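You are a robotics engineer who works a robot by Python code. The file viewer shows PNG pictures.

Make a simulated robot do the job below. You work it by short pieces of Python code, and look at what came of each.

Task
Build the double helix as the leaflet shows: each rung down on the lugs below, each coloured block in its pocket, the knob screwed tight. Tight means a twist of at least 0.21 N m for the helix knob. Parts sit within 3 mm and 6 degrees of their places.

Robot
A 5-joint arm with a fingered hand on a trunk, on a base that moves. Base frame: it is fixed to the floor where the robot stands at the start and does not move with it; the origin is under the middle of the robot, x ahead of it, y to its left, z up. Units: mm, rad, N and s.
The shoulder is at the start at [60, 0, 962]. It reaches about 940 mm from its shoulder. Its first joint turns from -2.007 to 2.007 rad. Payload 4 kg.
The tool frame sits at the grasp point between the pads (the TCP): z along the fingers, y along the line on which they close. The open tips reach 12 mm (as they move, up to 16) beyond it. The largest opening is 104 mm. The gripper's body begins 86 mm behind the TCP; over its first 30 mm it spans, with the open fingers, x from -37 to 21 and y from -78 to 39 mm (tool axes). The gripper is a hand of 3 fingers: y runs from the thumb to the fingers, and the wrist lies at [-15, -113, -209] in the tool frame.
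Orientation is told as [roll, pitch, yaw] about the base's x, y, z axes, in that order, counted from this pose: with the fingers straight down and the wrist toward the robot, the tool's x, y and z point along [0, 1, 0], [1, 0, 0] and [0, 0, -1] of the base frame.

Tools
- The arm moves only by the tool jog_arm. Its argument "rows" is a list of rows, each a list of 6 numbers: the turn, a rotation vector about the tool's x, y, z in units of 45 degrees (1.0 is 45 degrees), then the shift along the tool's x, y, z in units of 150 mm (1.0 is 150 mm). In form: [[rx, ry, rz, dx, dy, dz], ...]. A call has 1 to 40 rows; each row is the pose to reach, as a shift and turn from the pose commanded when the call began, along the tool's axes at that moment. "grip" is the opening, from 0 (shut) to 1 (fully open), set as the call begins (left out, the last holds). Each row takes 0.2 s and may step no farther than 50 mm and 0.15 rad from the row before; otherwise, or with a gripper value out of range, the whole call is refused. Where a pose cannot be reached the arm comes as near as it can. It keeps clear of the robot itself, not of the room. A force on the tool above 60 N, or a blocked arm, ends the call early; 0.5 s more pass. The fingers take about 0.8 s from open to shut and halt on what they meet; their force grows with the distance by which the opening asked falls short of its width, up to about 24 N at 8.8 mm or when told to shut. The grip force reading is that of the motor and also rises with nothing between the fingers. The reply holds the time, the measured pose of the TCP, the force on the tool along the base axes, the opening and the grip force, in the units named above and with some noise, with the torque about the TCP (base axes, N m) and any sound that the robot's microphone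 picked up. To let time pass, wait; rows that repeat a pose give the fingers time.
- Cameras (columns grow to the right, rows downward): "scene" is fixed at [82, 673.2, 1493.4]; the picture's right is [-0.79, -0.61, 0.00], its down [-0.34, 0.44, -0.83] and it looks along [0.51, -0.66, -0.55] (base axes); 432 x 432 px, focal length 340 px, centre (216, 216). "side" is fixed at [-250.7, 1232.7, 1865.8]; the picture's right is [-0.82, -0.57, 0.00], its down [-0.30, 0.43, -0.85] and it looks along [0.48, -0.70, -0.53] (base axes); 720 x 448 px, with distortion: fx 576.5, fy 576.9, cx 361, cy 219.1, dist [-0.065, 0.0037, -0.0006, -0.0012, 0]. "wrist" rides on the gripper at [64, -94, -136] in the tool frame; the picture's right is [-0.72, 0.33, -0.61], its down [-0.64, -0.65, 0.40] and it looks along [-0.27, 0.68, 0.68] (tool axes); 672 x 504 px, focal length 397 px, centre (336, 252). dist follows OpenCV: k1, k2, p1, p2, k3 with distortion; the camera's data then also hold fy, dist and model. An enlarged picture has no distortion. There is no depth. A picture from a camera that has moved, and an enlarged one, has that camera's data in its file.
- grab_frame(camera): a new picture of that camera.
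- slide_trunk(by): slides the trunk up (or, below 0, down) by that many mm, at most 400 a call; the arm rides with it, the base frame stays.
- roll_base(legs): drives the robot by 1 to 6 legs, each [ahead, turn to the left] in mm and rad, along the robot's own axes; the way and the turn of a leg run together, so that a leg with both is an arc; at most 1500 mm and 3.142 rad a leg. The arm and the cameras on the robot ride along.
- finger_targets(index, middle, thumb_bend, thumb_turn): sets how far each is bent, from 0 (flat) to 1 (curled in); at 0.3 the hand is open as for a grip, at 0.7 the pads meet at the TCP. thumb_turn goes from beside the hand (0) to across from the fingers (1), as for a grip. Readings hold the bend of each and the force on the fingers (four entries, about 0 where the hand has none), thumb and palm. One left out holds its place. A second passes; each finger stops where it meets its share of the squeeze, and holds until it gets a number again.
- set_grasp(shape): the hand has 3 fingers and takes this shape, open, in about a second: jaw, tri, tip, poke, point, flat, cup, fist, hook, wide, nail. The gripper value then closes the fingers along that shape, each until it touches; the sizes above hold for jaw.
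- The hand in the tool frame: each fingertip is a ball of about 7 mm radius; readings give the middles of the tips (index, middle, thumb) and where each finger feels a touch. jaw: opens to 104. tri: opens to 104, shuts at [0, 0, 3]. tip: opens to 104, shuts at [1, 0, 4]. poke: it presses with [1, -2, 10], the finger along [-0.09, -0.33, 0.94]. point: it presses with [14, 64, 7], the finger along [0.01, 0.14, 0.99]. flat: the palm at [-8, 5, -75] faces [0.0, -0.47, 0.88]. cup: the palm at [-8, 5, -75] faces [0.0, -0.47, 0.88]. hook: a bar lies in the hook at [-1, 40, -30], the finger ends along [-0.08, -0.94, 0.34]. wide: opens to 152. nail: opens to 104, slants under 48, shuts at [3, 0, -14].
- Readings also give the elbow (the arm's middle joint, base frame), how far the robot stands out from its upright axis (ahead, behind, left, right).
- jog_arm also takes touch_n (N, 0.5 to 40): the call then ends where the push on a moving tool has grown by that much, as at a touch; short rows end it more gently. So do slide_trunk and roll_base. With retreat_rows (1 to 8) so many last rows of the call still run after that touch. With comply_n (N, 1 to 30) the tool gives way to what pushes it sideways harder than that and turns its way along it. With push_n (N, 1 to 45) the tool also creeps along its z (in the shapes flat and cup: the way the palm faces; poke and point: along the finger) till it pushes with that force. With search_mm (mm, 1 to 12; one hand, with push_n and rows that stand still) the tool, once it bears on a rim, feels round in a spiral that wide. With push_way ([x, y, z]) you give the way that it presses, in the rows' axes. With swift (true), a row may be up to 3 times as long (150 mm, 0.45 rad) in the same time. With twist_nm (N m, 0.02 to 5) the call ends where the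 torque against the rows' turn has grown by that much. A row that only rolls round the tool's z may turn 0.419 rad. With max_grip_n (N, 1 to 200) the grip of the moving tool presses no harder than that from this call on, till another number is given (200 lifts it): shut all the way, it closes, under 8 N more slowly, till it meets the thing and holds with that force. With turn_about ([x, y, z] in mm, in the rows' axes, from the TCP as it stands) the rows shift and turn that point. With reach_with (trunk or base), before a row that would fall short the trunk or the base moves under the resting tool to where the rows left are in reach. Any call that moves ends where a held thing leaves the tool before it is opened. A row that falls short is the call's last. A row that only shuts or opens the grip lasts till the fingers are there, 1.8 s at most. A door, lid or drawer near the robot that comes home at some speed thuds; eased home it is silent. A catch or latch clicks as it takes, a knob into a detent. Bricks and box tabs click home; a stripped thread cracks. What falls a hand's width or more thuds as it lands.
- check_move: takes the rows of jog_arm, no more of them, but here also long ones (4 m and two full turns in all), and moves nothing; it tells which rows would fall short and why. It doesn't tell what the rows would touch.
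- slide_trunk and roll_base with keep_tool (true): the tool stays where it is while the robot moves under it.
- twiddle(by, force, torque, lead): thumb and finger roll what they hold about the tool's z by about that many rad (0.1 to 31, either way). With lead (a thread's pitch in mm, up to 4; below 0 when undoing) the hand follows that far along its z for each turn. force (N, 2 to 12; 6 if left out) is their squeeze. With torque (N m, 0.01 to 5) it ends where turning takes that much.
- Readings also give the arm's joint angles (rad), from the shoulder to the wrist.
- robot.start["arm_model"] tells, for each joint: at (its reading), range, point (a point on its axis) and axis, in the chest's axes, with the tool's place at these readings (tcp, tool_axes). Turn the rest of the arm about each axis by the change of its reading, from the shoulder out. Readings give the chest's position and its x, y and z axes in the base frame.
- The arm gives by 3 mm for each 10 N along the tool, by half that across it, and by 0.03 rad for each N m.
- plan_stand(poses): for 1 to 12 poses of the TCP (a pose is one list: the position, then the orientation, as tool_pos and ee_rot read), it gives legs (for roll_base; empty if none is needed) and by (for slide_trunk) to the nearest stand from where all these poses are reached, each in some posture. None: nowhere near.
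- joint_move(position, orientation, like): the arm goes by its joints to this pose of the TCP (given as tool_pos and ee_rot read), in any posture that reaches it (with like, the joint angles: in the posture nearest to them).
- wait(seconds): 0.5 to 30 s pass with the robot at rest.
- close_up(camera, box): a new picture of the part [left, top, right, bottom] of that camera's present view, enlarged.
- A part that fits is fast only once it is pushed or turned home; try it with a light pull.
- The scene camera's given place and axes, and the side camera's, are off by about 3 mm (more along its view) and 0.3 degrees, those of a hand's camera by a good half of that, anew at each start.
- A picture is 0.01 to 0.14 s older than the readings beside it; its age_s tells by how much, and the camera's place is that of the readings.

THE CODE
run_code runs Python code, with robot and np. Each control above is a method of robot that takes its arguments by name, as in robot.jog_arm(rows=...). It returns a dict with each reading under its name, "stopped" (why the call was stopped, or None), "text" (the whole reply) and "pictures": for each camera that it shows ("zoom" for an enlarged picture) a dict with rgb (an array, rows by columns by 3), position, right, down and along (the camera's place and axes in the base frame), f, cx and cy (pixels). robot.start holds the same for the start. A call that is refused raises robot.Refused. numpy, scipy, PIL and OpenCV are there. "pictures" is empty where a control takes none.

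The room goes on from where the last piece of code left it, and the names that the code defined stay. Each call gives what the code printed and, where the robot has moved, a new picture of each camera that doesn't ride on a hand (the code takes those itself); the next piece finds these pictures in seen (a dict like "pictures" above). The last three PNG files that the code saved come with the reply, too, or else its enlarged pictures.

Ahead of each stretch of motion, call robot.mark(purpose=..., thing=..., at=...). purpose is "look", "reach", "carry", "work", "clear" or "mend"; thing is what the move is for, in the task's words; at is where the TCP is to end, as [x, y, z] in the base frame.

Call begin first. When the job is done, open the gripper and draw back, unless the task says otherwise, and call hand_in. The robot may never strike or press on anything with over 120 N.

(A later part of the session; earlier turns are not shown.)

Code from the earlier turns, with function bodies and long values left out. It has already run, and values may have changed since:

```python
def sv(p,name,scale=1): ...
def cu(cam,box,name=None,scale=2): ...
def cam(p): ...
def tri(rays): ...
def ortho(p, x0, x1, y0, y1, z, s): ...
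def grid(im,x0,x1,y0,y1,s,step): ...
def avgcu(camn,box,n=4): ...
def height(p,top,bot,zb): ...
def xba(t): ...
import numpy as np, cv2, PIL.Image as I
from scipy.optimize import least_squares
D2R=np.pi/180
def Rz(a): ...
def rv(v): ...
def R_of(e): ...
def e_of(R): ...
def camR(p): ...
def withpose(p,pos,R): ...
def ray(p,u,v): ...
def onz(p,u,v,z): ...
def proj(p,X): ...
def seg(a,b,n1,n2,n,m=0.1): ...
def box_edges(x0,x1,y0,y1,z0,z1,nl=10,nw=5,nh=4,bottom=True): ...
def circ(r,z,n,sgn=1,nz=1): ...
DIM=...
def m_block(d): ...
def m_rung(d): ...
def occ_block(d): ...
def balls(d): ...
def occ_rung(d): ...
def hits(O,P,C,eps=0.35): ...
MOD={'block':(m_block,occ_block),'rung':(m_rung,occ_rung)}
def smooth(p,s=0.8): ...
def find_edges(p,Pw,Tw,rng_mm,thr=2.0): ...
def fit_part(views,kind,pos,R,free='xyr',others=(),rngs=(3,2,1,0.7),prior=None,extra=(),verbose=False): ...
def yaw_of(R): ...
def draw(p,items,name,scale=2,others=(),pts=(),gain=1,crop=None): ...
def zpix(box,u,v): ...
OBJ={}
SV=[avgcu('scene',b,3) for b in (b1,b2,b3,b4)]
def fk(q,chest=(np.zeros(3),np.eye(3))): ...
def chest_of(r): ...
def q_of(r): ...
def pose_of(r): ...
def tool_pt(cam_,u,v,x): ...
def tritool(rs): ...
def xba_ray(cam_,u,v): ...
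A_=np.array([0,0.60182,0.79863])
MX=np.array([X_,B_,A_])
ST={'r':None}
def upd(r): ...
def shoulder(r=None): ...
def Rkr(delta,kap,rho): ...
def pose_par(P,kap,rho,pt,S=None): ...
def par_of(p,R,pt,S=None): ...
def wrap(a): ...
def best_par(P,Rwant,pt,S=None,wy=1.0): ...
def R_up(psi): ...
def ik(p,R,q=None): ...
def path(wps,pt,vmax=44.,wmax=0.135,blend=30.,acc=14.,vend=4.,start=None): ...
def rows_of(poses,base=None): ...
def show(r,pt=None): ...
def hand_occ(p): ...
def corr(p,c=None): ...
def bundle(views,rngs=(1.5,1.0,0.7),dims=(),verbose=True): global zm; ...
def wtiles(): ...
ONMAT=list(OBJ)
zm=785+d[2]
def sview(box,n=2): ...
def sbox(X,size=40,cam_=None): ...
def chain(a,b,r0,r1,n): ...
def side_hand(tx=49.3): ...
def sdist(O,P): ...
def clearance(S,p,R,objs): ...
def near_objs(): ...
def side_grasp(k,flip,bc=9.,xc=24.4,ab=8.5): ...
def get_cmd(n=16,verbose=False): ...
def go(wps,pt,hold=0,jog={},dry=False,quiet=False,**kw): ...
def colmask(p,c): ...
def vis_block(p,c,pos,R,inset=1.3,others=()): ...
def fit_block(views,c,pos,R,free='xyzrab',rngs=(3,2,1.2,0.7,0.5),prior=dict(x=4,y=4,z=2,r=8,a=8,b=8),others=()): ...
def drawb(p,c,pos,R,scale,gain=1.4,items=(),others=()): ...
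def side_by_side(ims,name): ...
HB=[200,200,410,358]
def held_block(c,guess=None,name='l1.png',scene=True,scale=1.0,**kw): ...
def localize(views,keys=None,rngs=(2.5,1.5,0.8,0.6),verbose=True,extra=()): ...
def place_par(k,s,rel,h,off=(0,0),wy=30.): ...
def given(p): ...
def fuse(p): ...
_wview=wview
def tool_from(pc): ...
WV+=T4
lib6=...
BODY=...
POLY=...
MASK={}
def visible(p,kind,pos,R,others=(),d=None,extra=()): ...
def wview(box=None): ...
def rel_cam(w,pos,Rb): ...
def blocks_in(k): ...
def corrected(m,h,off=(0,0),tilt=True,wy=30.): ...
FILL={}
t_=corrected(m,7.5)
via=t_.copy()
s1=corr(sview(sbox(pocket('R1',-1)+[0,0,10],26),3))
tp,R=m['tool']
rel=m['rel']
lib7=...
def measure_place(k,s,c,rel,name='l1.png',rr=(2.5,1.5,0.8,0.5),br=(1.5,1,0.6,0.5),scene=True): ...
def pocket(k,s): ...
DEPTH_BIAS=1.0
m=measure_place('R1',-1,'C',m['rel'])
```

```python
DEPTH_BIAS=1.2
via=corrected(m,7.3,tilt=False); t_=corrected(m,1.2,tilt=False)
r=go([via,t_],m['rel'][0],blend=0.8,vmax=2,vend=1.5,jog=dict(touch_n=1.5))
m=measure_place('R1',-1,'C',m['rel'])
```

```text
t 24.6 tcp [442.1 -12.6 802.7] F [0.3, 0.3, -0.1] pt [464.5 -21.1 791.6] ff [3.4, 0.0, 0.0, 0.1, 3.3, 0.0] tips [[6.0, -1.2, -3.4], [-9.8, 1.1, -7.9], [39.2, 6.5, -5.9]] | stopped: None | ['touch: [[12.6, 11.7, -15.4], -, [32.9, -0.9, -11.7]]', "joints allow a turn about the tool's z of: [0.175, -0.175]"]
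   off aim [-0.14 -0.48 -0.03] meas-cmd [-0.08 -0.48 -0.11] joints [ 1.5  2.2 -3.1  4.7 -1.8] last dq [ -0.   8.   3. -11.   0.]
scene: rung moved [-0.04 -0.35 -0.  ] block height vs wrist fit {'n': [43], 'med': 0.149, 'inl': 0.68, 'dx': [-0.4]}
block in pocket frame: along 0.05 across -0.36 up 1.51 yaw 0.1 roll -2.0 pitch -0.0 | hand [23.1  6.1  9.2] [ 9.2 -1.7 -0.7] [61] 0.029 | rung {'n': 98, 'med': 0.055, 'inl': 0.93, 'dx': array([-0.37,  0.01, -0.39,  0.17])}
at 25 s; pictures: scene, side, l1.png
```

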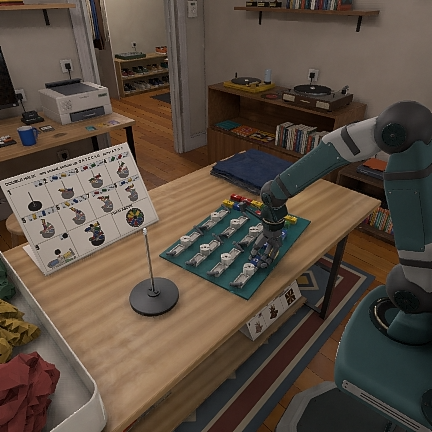

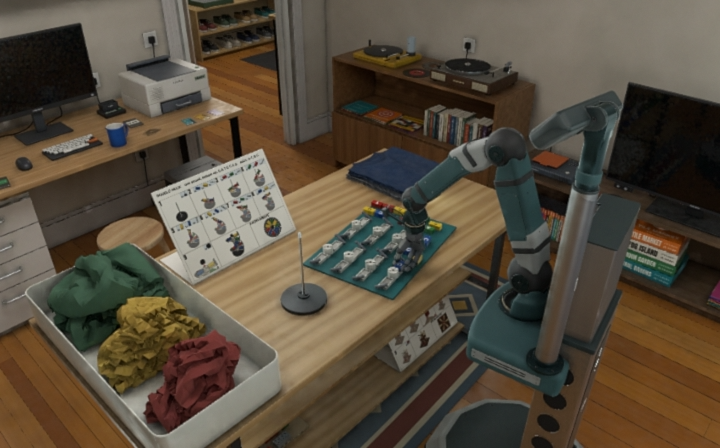

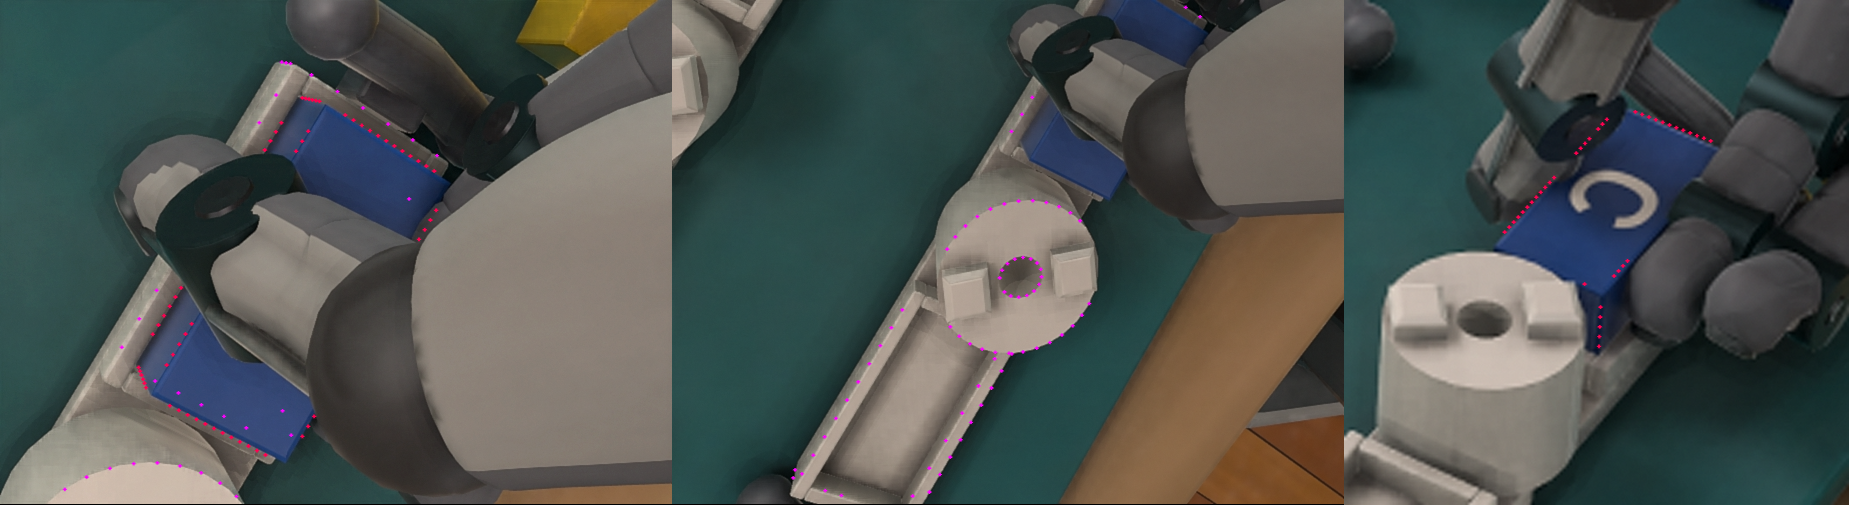

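```python
def open_side():
    r=upd(robot.finger_targets(index=0.745,thumb_turn=0.54)); show(r); return r
def cur_par(pt):
    if ST.get('cmd_t')!=ST['r']['t']: ST['cmd']=get_cmd(); ST['cmd_t']=ST['r']['t']
    return par_of(*ST['cmd'],pt)
def L3(v): return [round(float(a),1) for a in v]
def transit(tg,pt,zup=52,blend=(22,30),**kw):
    cur=cur_par(pt); a=cur.copy(); a[2]=zm+zup; b=tg.copy(); b[2]=max(zm+zup,tg[2]+1)
    return go([a,b,tg],pt,blend=list(blend),**kw)
robot.mark(purpose='clear',thing='blue C block',at=L3(np.array(ST['r']['tool_pos'])+[0,0,45]))
open_side(); FILL['R1']={-1:'C'}
SKEW=8*D2R
P,R,PB=side_grasp('G2',0,bc=9,xc=25.3,ab=9.3); ex=OBJ['G2'][2][:,0]
print(clearance(side_hand(),P-R@PB,R,near_objs()),clearance(side_hand(),P-ex*25-R@PB,R,near_objs()))
tg,err=best_par(P-ex*25+[0,0,22],R,PB)
robot.mark(purpose='reach',thing='yellow G block',at=L3(P-R@PB))
r=transit(tg,PB,zup=58)
T4=wtiles(); x,pcs=localize(T4,keys=[k for k in ONMAT if k!='G2'])
w=wview(); draw(corr(w),[OBJ[k] for k in ONMAT],'l1.png',1.5);
s1=corr(sview(sbox(OBJ['R1'][1]+[0,0,10],56),2)); I.fromarray(drawb(s1,'C',pocket('R1',-1),OBJ['R1'][2],2,gain=1.1,items=[OBJ['R1']])).save('l2.png')
```

```text
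t 25.6 tcp [441.8 -12.6 802.6] F [-0.14, -0.29, 0.38] ff [0.1, 0.0, 0.0, 0.0, 0.0, 0.1] tips [[6.6, -1.2, -2.1], [-9.8, 1.1, -7.9], [53.4, 15.0, -9.5]] | stopped: None | []
{'A3': (-7.3, 40), 'A2': (1.2, 13), 'G2': (1.8, 0)} {'A3': (1.2, 40), 'G2': (2.3, 6), 'A2': (16.4, 16)}
t 29.4 tcp [ 452.5 -327.8  817. ] F [0.0, -0.1, 0.9] pt [ 463.3 -303.2  807.7] ff [0.0, 0.0, 0.0, 0.1, 0.1, 0.1] tips [[6.6, -1.2, -2.1], [-9.8, 1.1, -7.9], [53.0, 15.5, -8.7]] | stopped: None | ["joints allow a turn about the tool's z of: [0.0, 0.0]"]
   off aim [-0.37 -1.32 -0.79] meas-cmd [-0.97 -1.38 -0.82] joints [ 3.3  4.9 -5.2  5.3 -0.1] last dq [  2.  37.  12. -50. -21.]
true - read [ 1.09  0.2  -0.07 -0.   -0.01 -0.1 ] n 187 med 0.061
at 29 s; pictures: scene, side, l1.png, l2.png
```

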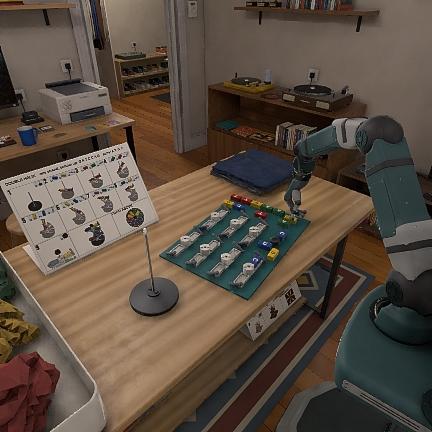

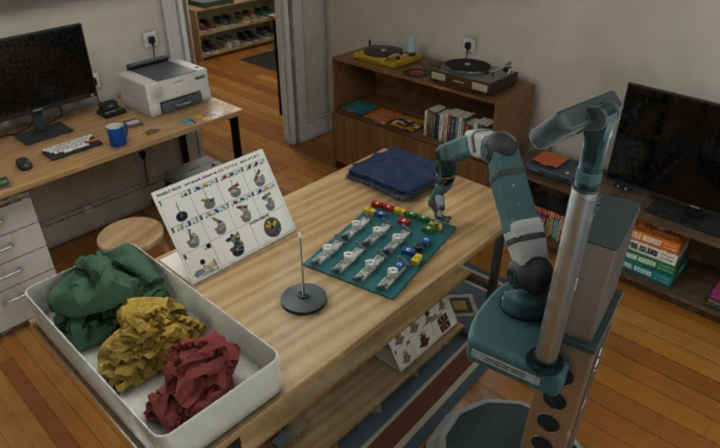

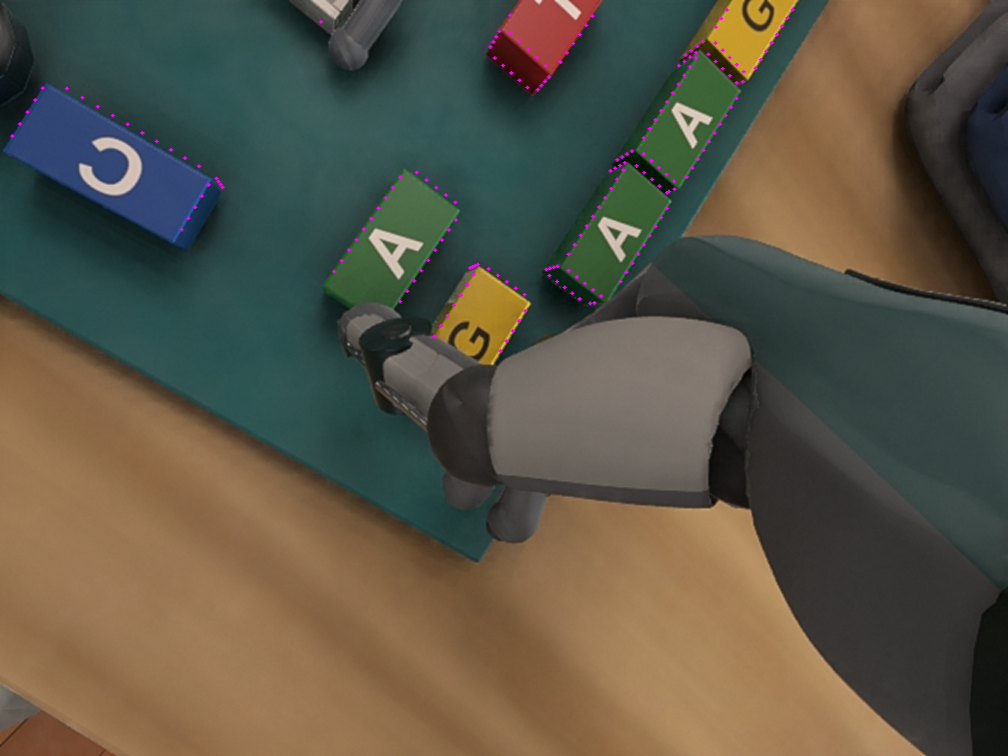

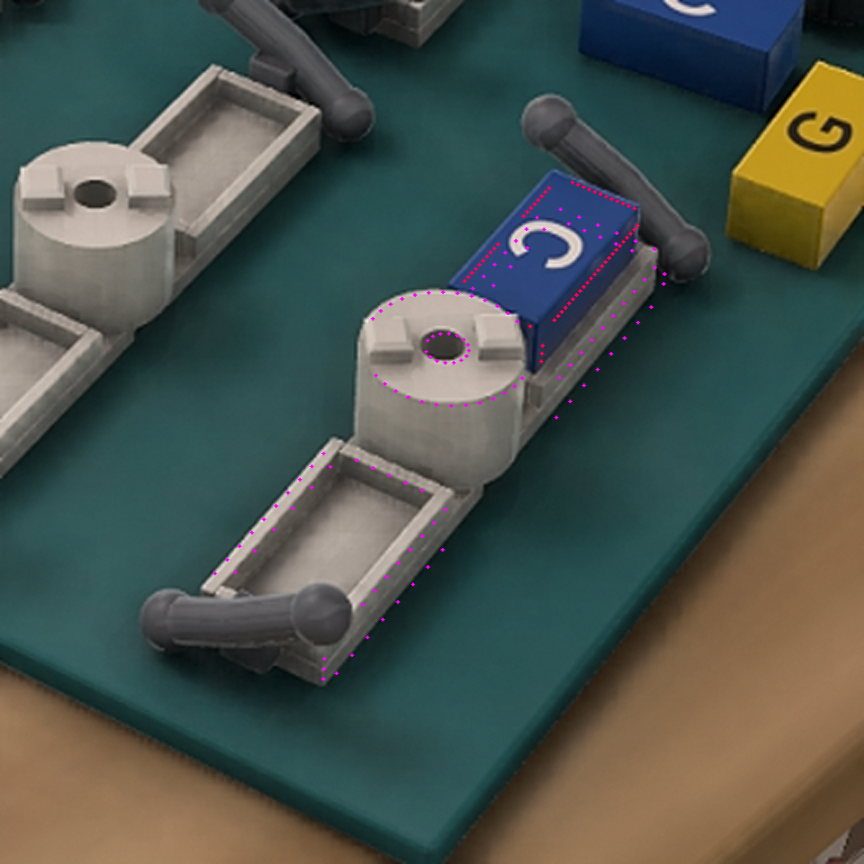

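```python
def side_hand(tips=None):
    T=np.array(ST['r']['fingertips'] if tips is None else tips)@MX.T; i,mm,tip=T; ip=tip+[-8.5,-3,-23]; dx=i[0]-4.6; dm=mm[0]+9.8
    S=chain(i,(5.7+.8*dx,i[1]+15,i[2]-2),7.2,7.8,5)+chain((5.7+.8*dx,i[1]+15,i[2]-2),(7.6+.5*dx,38,-12.5),7.8,8.5,7)+chain((7.6+.5*dx,38,-12.5),(10,72,-41),8.5,10,8)
    S+=chain(mm,(-10.3+.8*dm,16,-7.5),7.2,7.8,5)+chain((-10.3+.8*dm,16,-7.5),(-11,40,-14),7.8,8.5,7)+chain((-11,40,-14),(-12,72,-41),8.5,10,8)
    S+=chain(tip,ip,7.8,9,6)+chain(ip,(27,12,-58),9,12,6)
    S=np.array(S); S[:,:3]=S[:,:3]@MX; return S
def side_grasp(k,flip,bc=8.,gap=2.0,ab=9.3,skew=7.):
    o=OBJ[k]; ix=ST['r']['fingertips'][0][0]; psi=yaw_of(o[2])*D2R+np.pi*flip-skew*D2R
    pt=MX.T@np.array([ix+7.2+10.1+gap+(bc+1.5)*np.tan(skew*D2R),bc,ab]); return o[1],R_up(psi),pt
def grip_side(c,turn=0.72):
    r=upd(robot.finger_targets(thumb_turn=turn)); show(r); return r
P,R,PB=side_grasp('G2',0); 
for back in (0,25,30,33): print(back,clearance(side_hand(),P-ex*back-R@PB,R,near_objs()))
a,_=best_par(P-ex*32+[0,0,16],R,PB); b,_=best_par(P-ex*32,R,PB); c,_=best_par(P,R,PB)
r=go([a,b,c],PB,blend=[4,3],vmax=5,jog=dict(touch_n=2.5))
w=corr(wview([120,120,420,345])); draw(w,[OBJ['G2'],OBJ['A3'],OBJ['A2']],'l1.png',1.3);
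s1=corr(sview(sbox(P+[0,0,12],36))); del s1['tool']; draw(s1,[OBJ['G2'],OBJ['A3']],'l2.png',2);
```

```text
0 {'A3': (-6.9, 40), 'A2': (0.6, 13), 'G2': (2.0, 0)}
25 {'A3': (-3.7, 40), 'G2': (2.5, 4), 'A2': (15.7, 16)}
30 {'A3': (1.2, 40), 'G2': (2.8, 6), 'A2': (18.8, 16)}
33 {'G2': (2.8, 7), 'A3': (4.2, 40), 'A2': (20.6, 17)}
t 32.3 tcp [ 479.2 -325.9  796.8] F [0.3, 0.9, -0.9] pt [ 488.7 -299.3  787.6] ff [0.2, 0.0, 0.1, 0.0, 0.0, 0.1] tips [[6.6, -1.2, -2.1], [-9.6, -0.1, -8.8], [53.0, 15.5, -8.7]] | stopped: None | ["joints allow a turn about the tool's z of: [0.0, 0.0]"]
   off aim [0.16 0.8  1.06] meas-cmd [0.05 0.95 1.21] joints [-0.8  0.8 -4.3  9.2  7.4] last dq [-11.  19. -34.  15.  11.]
at 32 s; pictures: scene, side, l1.png, l2.png
```

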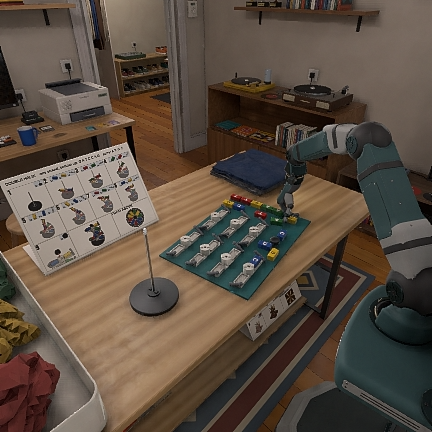

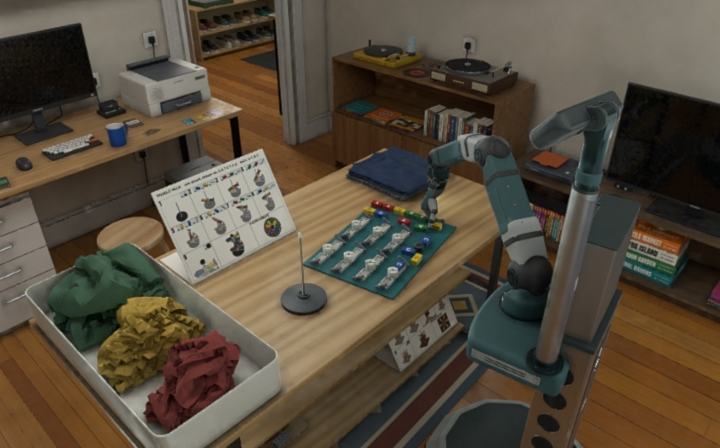

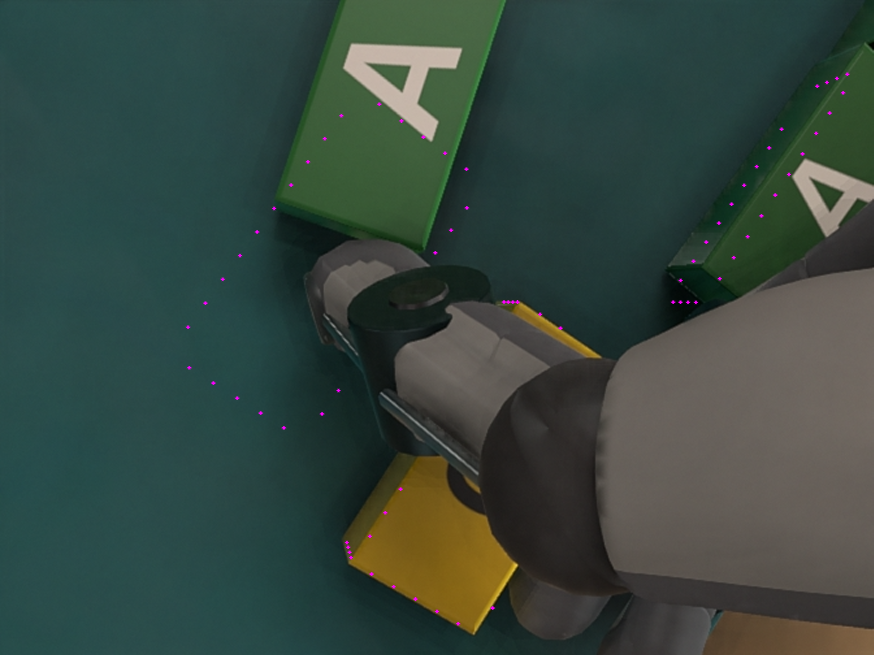

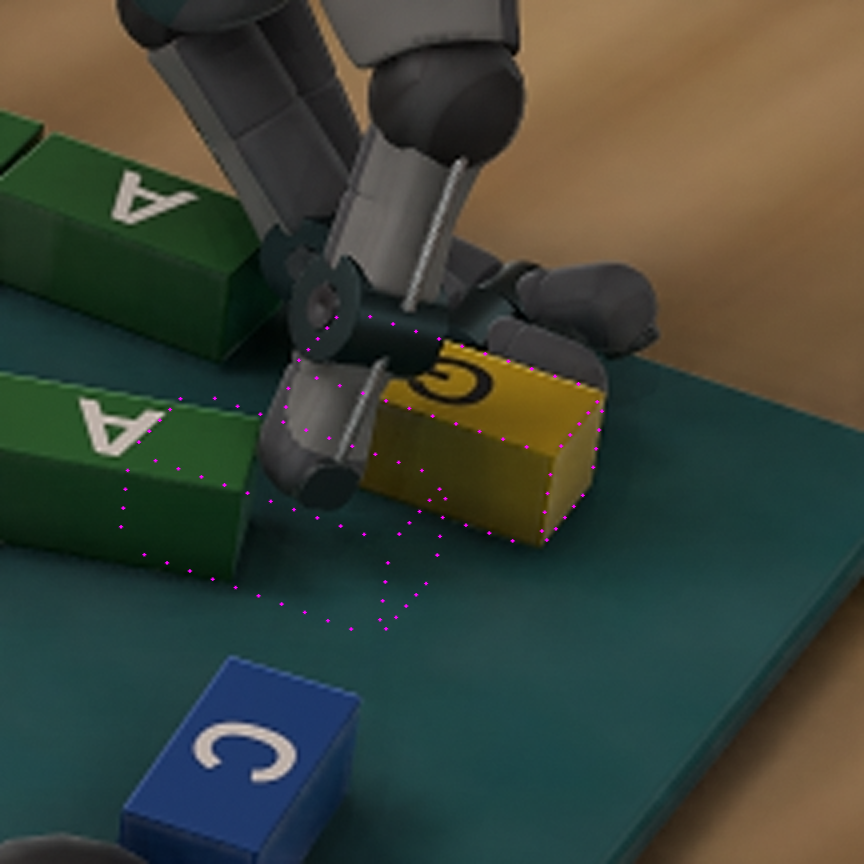

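```python
def refit_rung(k,rngs=(3,2,1,0.6)):
    o=OBJ[k]; s_=corr(sview(sbox(o[1]+[0,0,10],56),2))
    p2,R2,i2=fit_part([s_],'rung',o[1],o[2],others=blocks_in(k)+[OBJ[j] for j in ONMAT if j!=k],rngs=rngs); print(k,p2.round(1),round(yaw_of(R2),1),i2)
    if i2['n']>40 and i2['inl']>0.7: o[1],o[2]=p2,R2
def rel_default():
    e1=MX.T@np.array([np.sin(8*D2R),np.cos(8*D2R),0]); return (MX.T@np.array([24,6,9.3]),np.stack([e1,np.cross(-A_,e1),-A_],1)@rv([2.5*D2R,0,0]))
def carry_block(name,k,s,word):
    c=name[0]; ONMAT.remove(name); rel=rel_default()
    w=corr(wview(HB)); tp,R=tool_from(w); pos,Rb,inf=fit_block([w],c,tp+R@rel[0],R@rel[1],free='xyr'); r2=rel_cam(w,pos,Rb); print('gripped at',(MX@r2[0]).round(1),inf)
    if inf['n'] and inf['n'][0]>25 and inf['inl']>0.6: rel=(r2[0]+MX.T@np.array([0,-0.8,0]),r2[1])
    hv,e=place_par(k,s,rel,6+7); print('tilt left',e.round(1),'rho',np.degrees(hv[4]).round())
    robot.mark(purpose='carry',thing=word,at=L3(pose_par(hv[:3],hv[3],hv[4],rel[0])[0]-[0,0,12]))
    r=transit(hv,rel[0],zup=56,blend=(22,22))
    return measure_place(k,s,c,rel,br=(3,2,1.2,0.7,0.5))
refit_rung('R1')
grip_side('G')
m=carry_block('G2','R1',1,'yellow G block')
```

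```text
R1 [463.   20.2 786.5] 93.4 {'n': 100, 'med': 0.05, 'inl': 0.96, 'dx': array([ 1.18, -0.16,  0.76])}
t 33.7 tcp [ 479.2 -327.   797.1] F [-0.03, 0.32, 1.24] ff [17.7, 0.0, 0.1, 0.1, 17.3, 0.0] tips [[4.8, -0.2, -2.6], [-9.6, -0.1, -8.8], [37.7, 6.7, -3.6]] | stopped: None | ['touch: [[9.6, -1.9, 0.4], -, [30.9, -0.3, -12.2]]']
gripped at [20.8  6.3  9.3] {'n': [61], 'med': 0.135, 'inl': 0.83, 'dx': [0.1, -3.2, 0.8]}
tilt left [0.3 0.  0. ] rho -73.0
t 37.6 tcp [479.   54.7 813.1] F [-0.3, 0.6, 0.5] pt [459.2  62.2 803.1] ff [14.3, 0.1, 0.1, 0.0, 14.3, 0.0] tips [[6.1, -0.3, -2.4], [-9.1, 1.1, -7.8], [38.0, 5.6, -4.6]] | stopped: None | ['touch: [[9.6, -1.2, -1.4], -, [30.8, -0.6, -13.0]]', "joints allow a turn about the tool's z of: [0.0, 0.0]"]
   off aim [-1.35  0.47 -0.89] meas-cmd [-1.76  0.49 -0.46] joints [-2.   0.2  2.   2.9  0.7] last dq [ -2.  41.  19. -60.  -1.]
scene: rung moved [ 0.03  0.03 -0.01] block height vs wrist fit {'n': [36], 'med': 0.145, 'inl': 0.81, 'dx': [0.3]}
block in pocket frame: along 2.59 across 3.70 up 12.55 yaw 4.2 roll 1.8 pitch 1.3 | hand [22.3  6.6  9.6] [10.9 -4.  -1. ] [60] 0.017 | rung {'n': 66, 'med': 0.069, 'inl': 0.92, 'dx': array([-0.76, -0.08, -0.28, -2.02])}
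at 38 s; pictures: scene, side, l1.png
```

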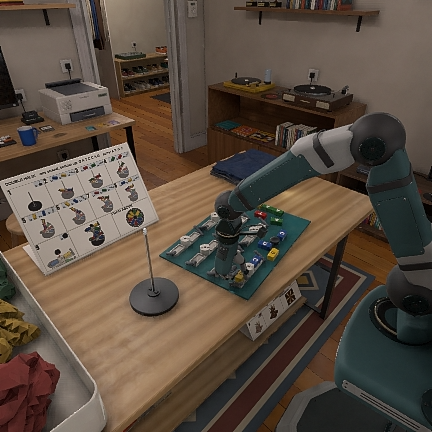

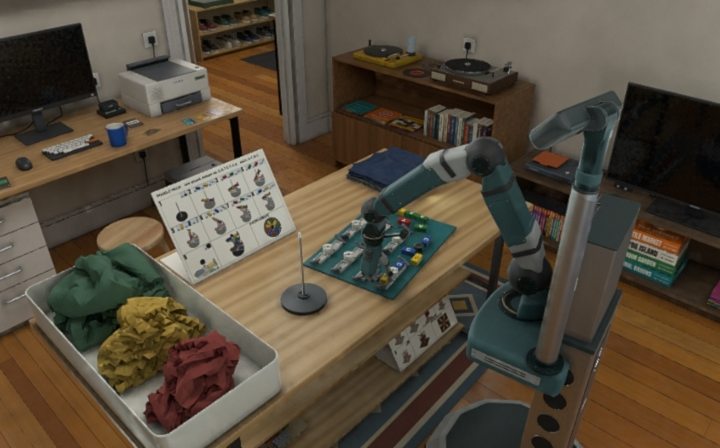

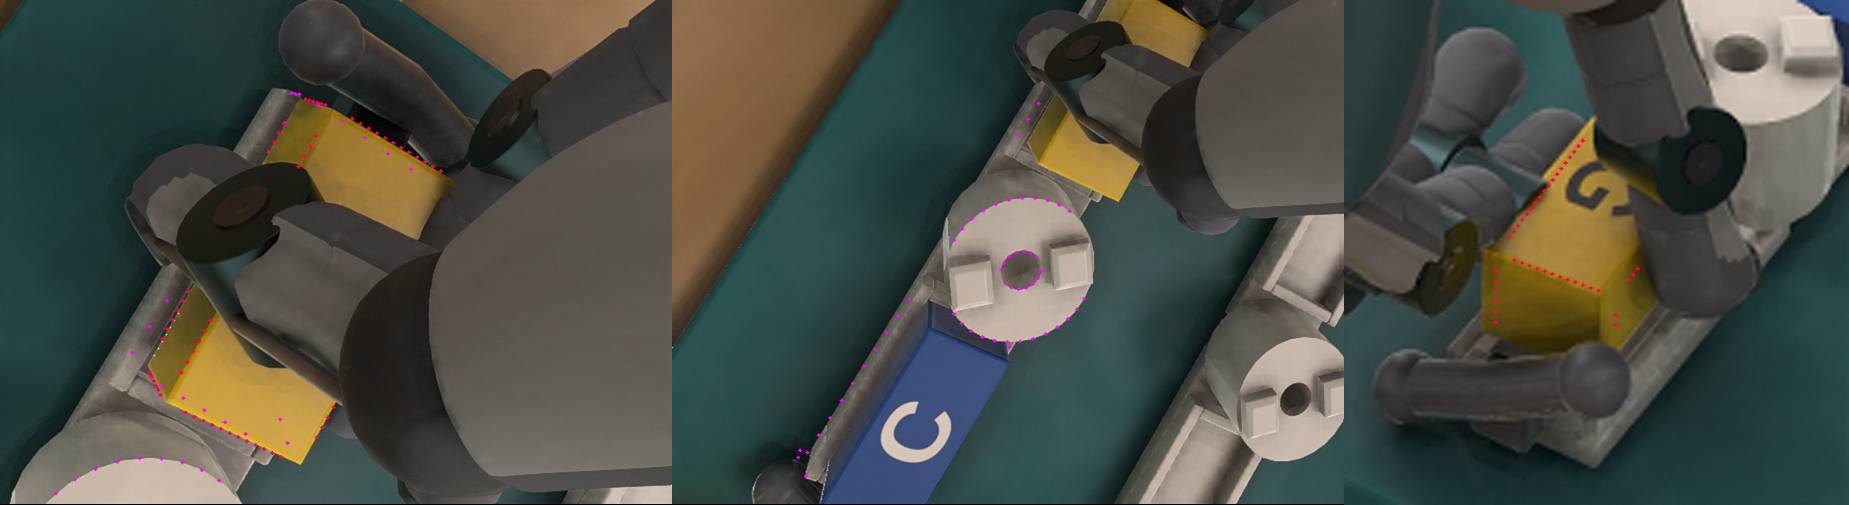

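```python
lib7=lib7.replace("rp,rR,ri=fit_part(V,'rung',o[1],o[2],free='xyzr',others=oth,rngs=rr,prior=dict(z=0.7))",
"""MOD['hub']=(lambda d:(lambda E:E[E[:,2]>20])(m_rung(d)),occ_rung)
    rp,rR,r0=fit_part(V,'hub',o[1],o[2],free='xy',others=oth,rngs=(2.5,1.5,0.7))
    rp,rR,ri=fit_part(V,'rung',rp,rR,free='xyzr',others=oth,rngs=(0.6,0.5),prior=dict(z=0.7,r=0.15)); ri['hub']=r0['dx']""")
open('lib7.py','w').write(lib7); exec(lib7)
m=measure_place('R1',1,'G',m['rel'])
```

```text
scene: rung moved [0. 0. 0.] block height vs wrist fit {'n': [51], 'med': 0.115, 'inl': 0.83, 'dx': [-0.0]}
block in pocket frame: along 2.79 across 2.32 up 12.88 yaw 2.3 roll 1.8 pitch 1.4 | hand [22.3  6.6  9.6] [10.9 -3.9 -1.1] [60] 0.012 | rung {'n': 74, 'med': 0.05, 'inl': 0.97, 'dx': array([ 0.2 , -0.15, -0.59, -0.05]), 'hub': array([-0.82,  0.  ])}
at 38 s; pictures: l1.png
```

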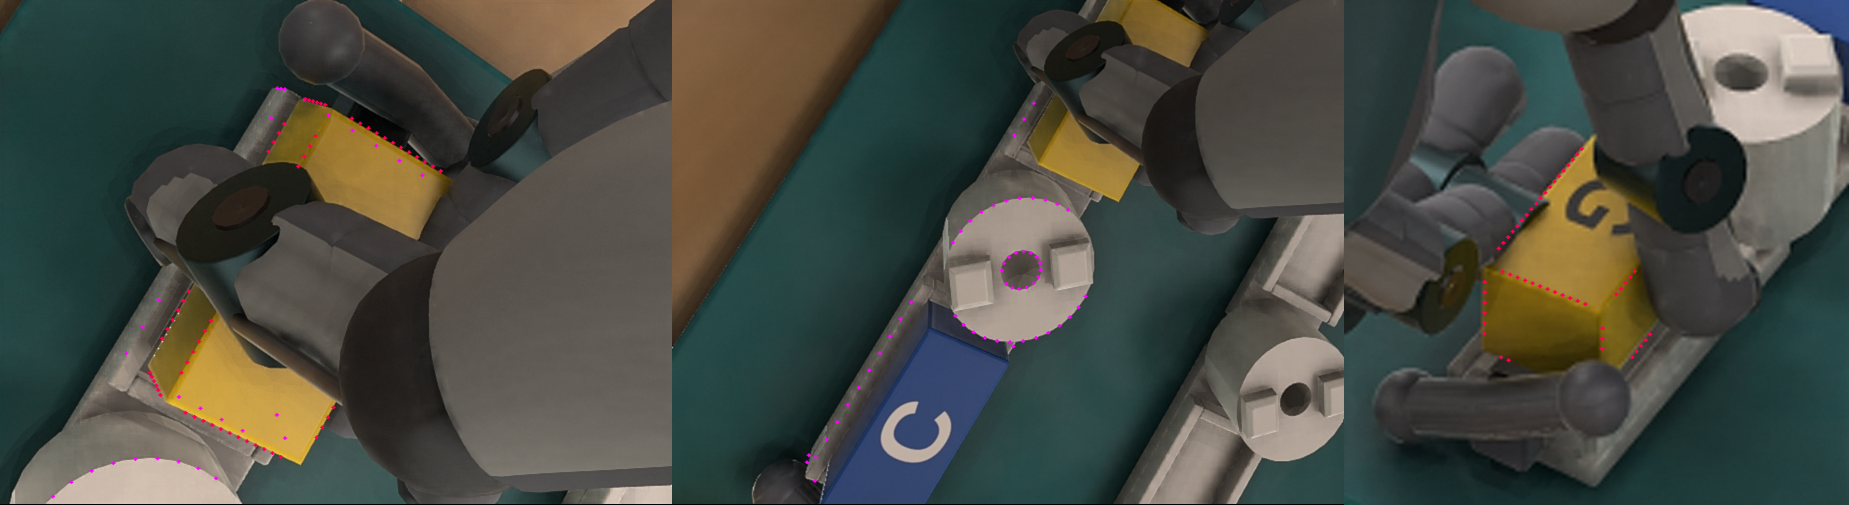

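```python
def near_rim(m,c,h=8.3):
    t_=corrected(m,h); via=t_.copy(); via[2]+=2
    r=go([via,t_],m['rel'][0],blend=2,vmax=5,jog=dict(touch_n=2))
    return measure_place(m['k'],m['s'],c,m['rel'])
def insert(m,c,h=1.0):
    via=corrected(m,min(7.3,m['e'][2]-0.5),tilt=False); t_=corrected(m,h,tilt=False)
    r=go([via,t_],m['rel'][0],blend=0.8,vmax=2,vend=1.5,jog=dict(touch_n=2))
    return measure_place(m['k'],m['s'],c,m['rel'])
m=near_rim(m,'G')
```

```text
t 38.3 tcp [479.7  50.1 810.7] F [-0.3, -0.4, -0.2] pt [459.2  59.6 799.8] ff [14.4, 0.1, 0.0, 0.0, 14.3, 0.0] tips [[6.1, -0.3, -2.4], [-9.1, 1.1, -7.8], [38.0, 5.6, -4.6]] | stopped: None | ['touch: [[10.3, -0.8, -0.6], -, [30.7, -0.4, -11.2]]', "joints allow a turn about the tool's z of: [0.0, 0.0]"]
   off aim [-2.86 -0.64  1.11] meas-cmd [-2.8  -0.53  1.13] joints [-0.5 -9.6 10.6 -2.  -4.9] last dq [ 13.  -2.  20. -51.  29.]
scene: rung moved [ 0.03  0.01 -0.01] block height vs wrist fit {'n': [52], 'med': 0.157, 'inl': 0.79, 'dx': [-0.2]}
block in pocket frame: along -0.63 across 1.06 up 8.80 yaw 0.4 roll -0.1 pitch 1.9 | hand [22.4  6.6  9.5] [11.  -4.  -1.4] [59] 0.025 | rung {'n': 81, 'med': 0.045, 'inl': 0.96, 'dx': array([-0.01,  0.04,  0.12, -0.07]), 'hub': array([-0.01, -1.  ])}
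at 38 s; pictures: scene, side, l1.png
```

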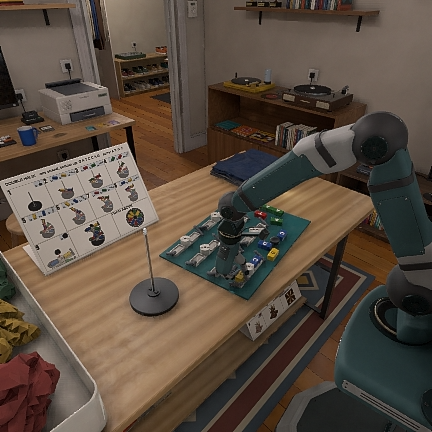

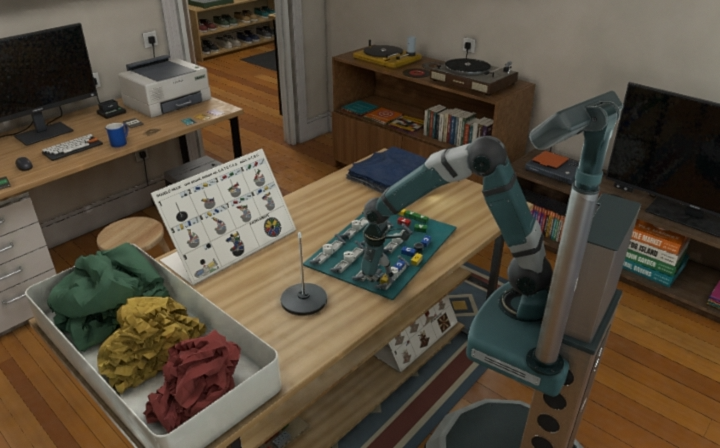

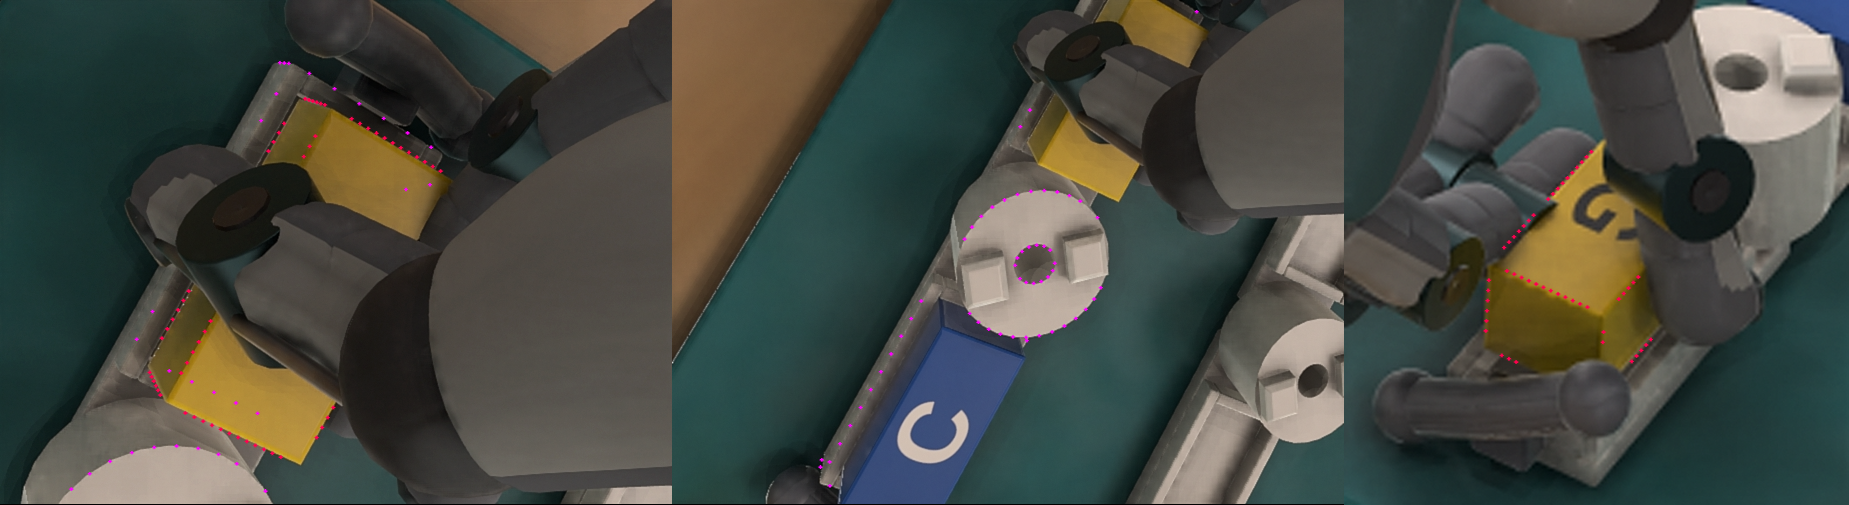

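```python
m=insert(m,'G')
```

```text
t 40.0 tcp [483.3  51.8 804.7] F [-1.2, 0.2, 0.6] pt [462.8  61.6 793.9] ff [15.5, 0.0, 0.1, 0.0, 14.7, 0.1] tips [[5.4, -0.1, -3.1], [-9.9, 0.7, -8.5], [38.5, 6.0, -4.8]] | stopped: stopped in row 5: the force on the tool changed by as much as was asked; the commanded pose now lies on the row's line, as far along as the tool got | ['touch: [[9.9, -0.9, 0.0], -, [31.4, -1.6, -11.1]]', "joints allow a turn about the tool's z of: [0.0, 0.0]", "stopped in row 5: the force on the tool changed by as much as was asked; the commanded pose now lies on the row's line, as far along as the tool got"]
   off aim [-0.15  0.67  2.97] meas-cmd [0.37 0.64 1.14] joints [-1.5 -0.6 -3.   4.5 -1.6] last dq [-0.  6.  2. -8.  0.]
scene: rung moved [ 0.91 -0.3  -0.83] block height vs wrist fit {'n': [40], 'med': 0.165, 'inl': 0.8, 'dx': [-0.5]}
block in pocket frame: along 0.03 across 0.04 up 2.71 yaw 0.7 roll -1.9 pitch 1.7 | hand [21.8  6.4  9.3] [11.  -2.1 -1.2] [58] 0.032 | rung {'n': 79, 'med': 0.041, 'inl': 0.99, 'dx': array([ 0.06, -0.02, -0.1 ,  0.  ]), 'hub': array([ 0.3 , -0.48])}
at 40 s; pictures: scene, side, l1.png
```

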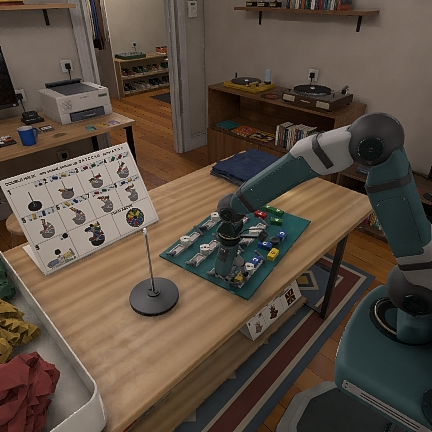

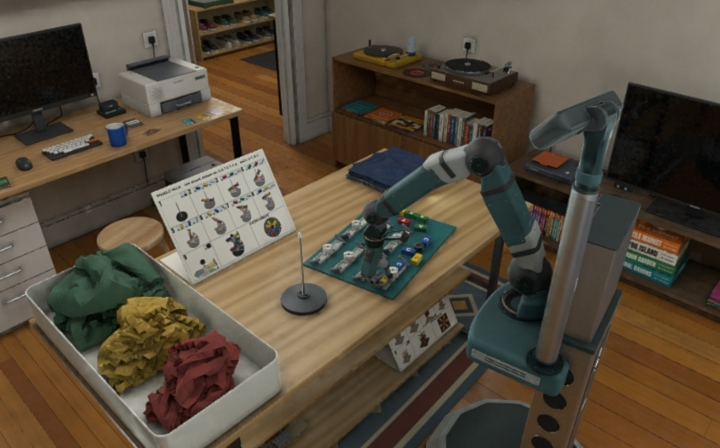

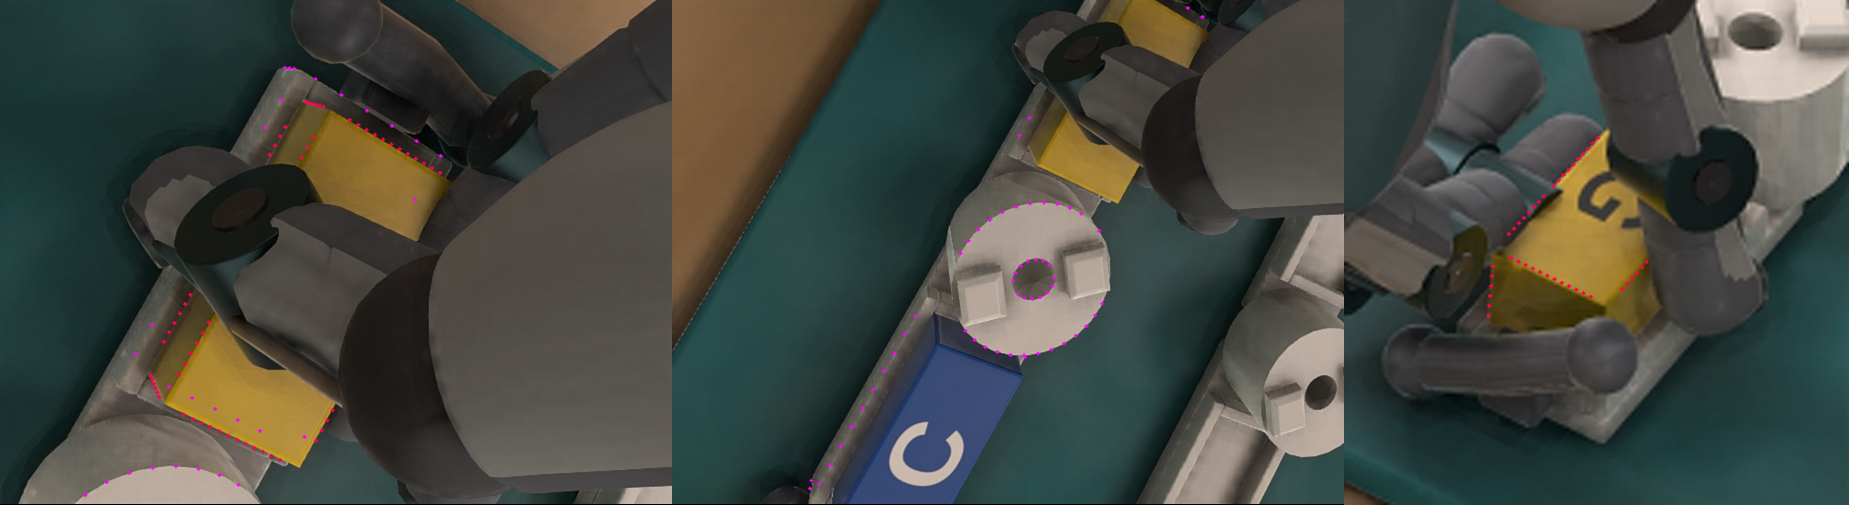

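```python
t_=corrected(m,0.9,tilt=False); r=go([t_],m['rel'][0],vmax=2,vend=1.5,jog=dict(touch_n=3))
robot.mark(purpose='clear',thing='yellow G block',at=L3(np.array(ST['r']['tool_pos'])+[0,0,45]))
open_side(); FILL['R1'][1]='G'
x,pcs=localize(WV[12:16],keys=['R2','C4','G4','R5','C3']); wc=pcs[0]; s4=corr(SV[3])
def full2(p,u,v): return (u/2-336)*p['f']/396.7+p['cx'],(v/2-252)*p['f']/396.7+p['cy']
o=OBJ['R2']
for nm,a,b in [('hi',(200,154),(350,217)),('lo',(371,280),(450,316)),('lug top',(122,549),(297,367)),('hole',(58,553),(253,377))]:
    X,e=tri([ray(wc,*full2(wc,*a)),ray(s4,b[0]/2,b[1]/2)]); L=o[2].T@(X-o[1]); print(nm,L.round(1),'r %.1f ang %.1f'%(np.hypot(*L[:2]),np.degrees(np.arctan2(L[1],L[0]))),e)
refit_rung('R1')
z_=corr(sview(sbox(OBJ['R2'][1]+[0,0,25],16),3)); sv(z_,'l1.png',2)
z2_=corr(sview(sbox(OBJ['R2'][1]+OBJ['R2'][2]@[73,0,15],20),3)); sv(z2_,'l2.png',2)
```

```text
t 41.0 tcp [483.   51.8 803.4] F [0.9, 0.1, 1.9] pt [463.   61.5 792.8] ff [16.7, 0.0, 0.1, 0.0, 15.1, 0.1] tips [[6.7, -0.7, -3.1], [-9.9, 0.7, -8.5], [38.5, 6.0, -4.8]] | stopped: stopped in row 1: the force on the tool changed by as much as was asked; the commanded pose now lies on the row's line, as far along as the tool got | ['touch: [[10.3, -1.3, -0.2], -, [31.3, -0.9, -11.4]]', "joints allow a turn about the tool's z of: [0.0, 0.0]", "stopped in row 1: the force on the tool changed by as much as was asked; the commanded pose now lies on the row's line, as far along as the tool got"]
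   off aim [0.14 0.91 1.66] meas-cmd [-0.18  1.06  0.34] joints [-2.  -0.  -1.2  1.9  6.1] last dq [ 1.  7. -1. -7. 13.]
t 42.3 tcp [483.2  51.9 803.7] F [0.38, 0.0, 1.48] ff [3.0, 0.0, 0.0, 0.0, 0.1, 0.0] tips [[7.0, 1.4, -2.7], [-10.3, 0.9, -8.1], [51.7, 15.9, -7.6]] | stopped: None | ['touch: [[10.3, 4.8, 2.1], -, -]']
true - read [-0.09 -0.19  0.33 -0.   -0.03  0.04] n 165 med 0.071
hi [-72.2 -16.1  25.9] r 73.9 ang -167.4 [0.08, 0.08]
lo [-72.3  16.1   6.4] r 74.1 ang 167.5 [0.22, 0.22]
lug top [-6.6  8.5 31.2] r 10.8 ang 127.8 [0.27, 0.27]
hole [-0.3 -0.2 28. ] r 0.4 ang -148.9 [0.2, 0.2]
R1 [461.   20.2 786.5] 95.6 {'n': 50, 'med': 0.081, 'inl': 0.72, 'dx': array([-2.96,  0.22,  3.  ])}
at 42 s; pictures: scene, side, l1.png, l2.png
```

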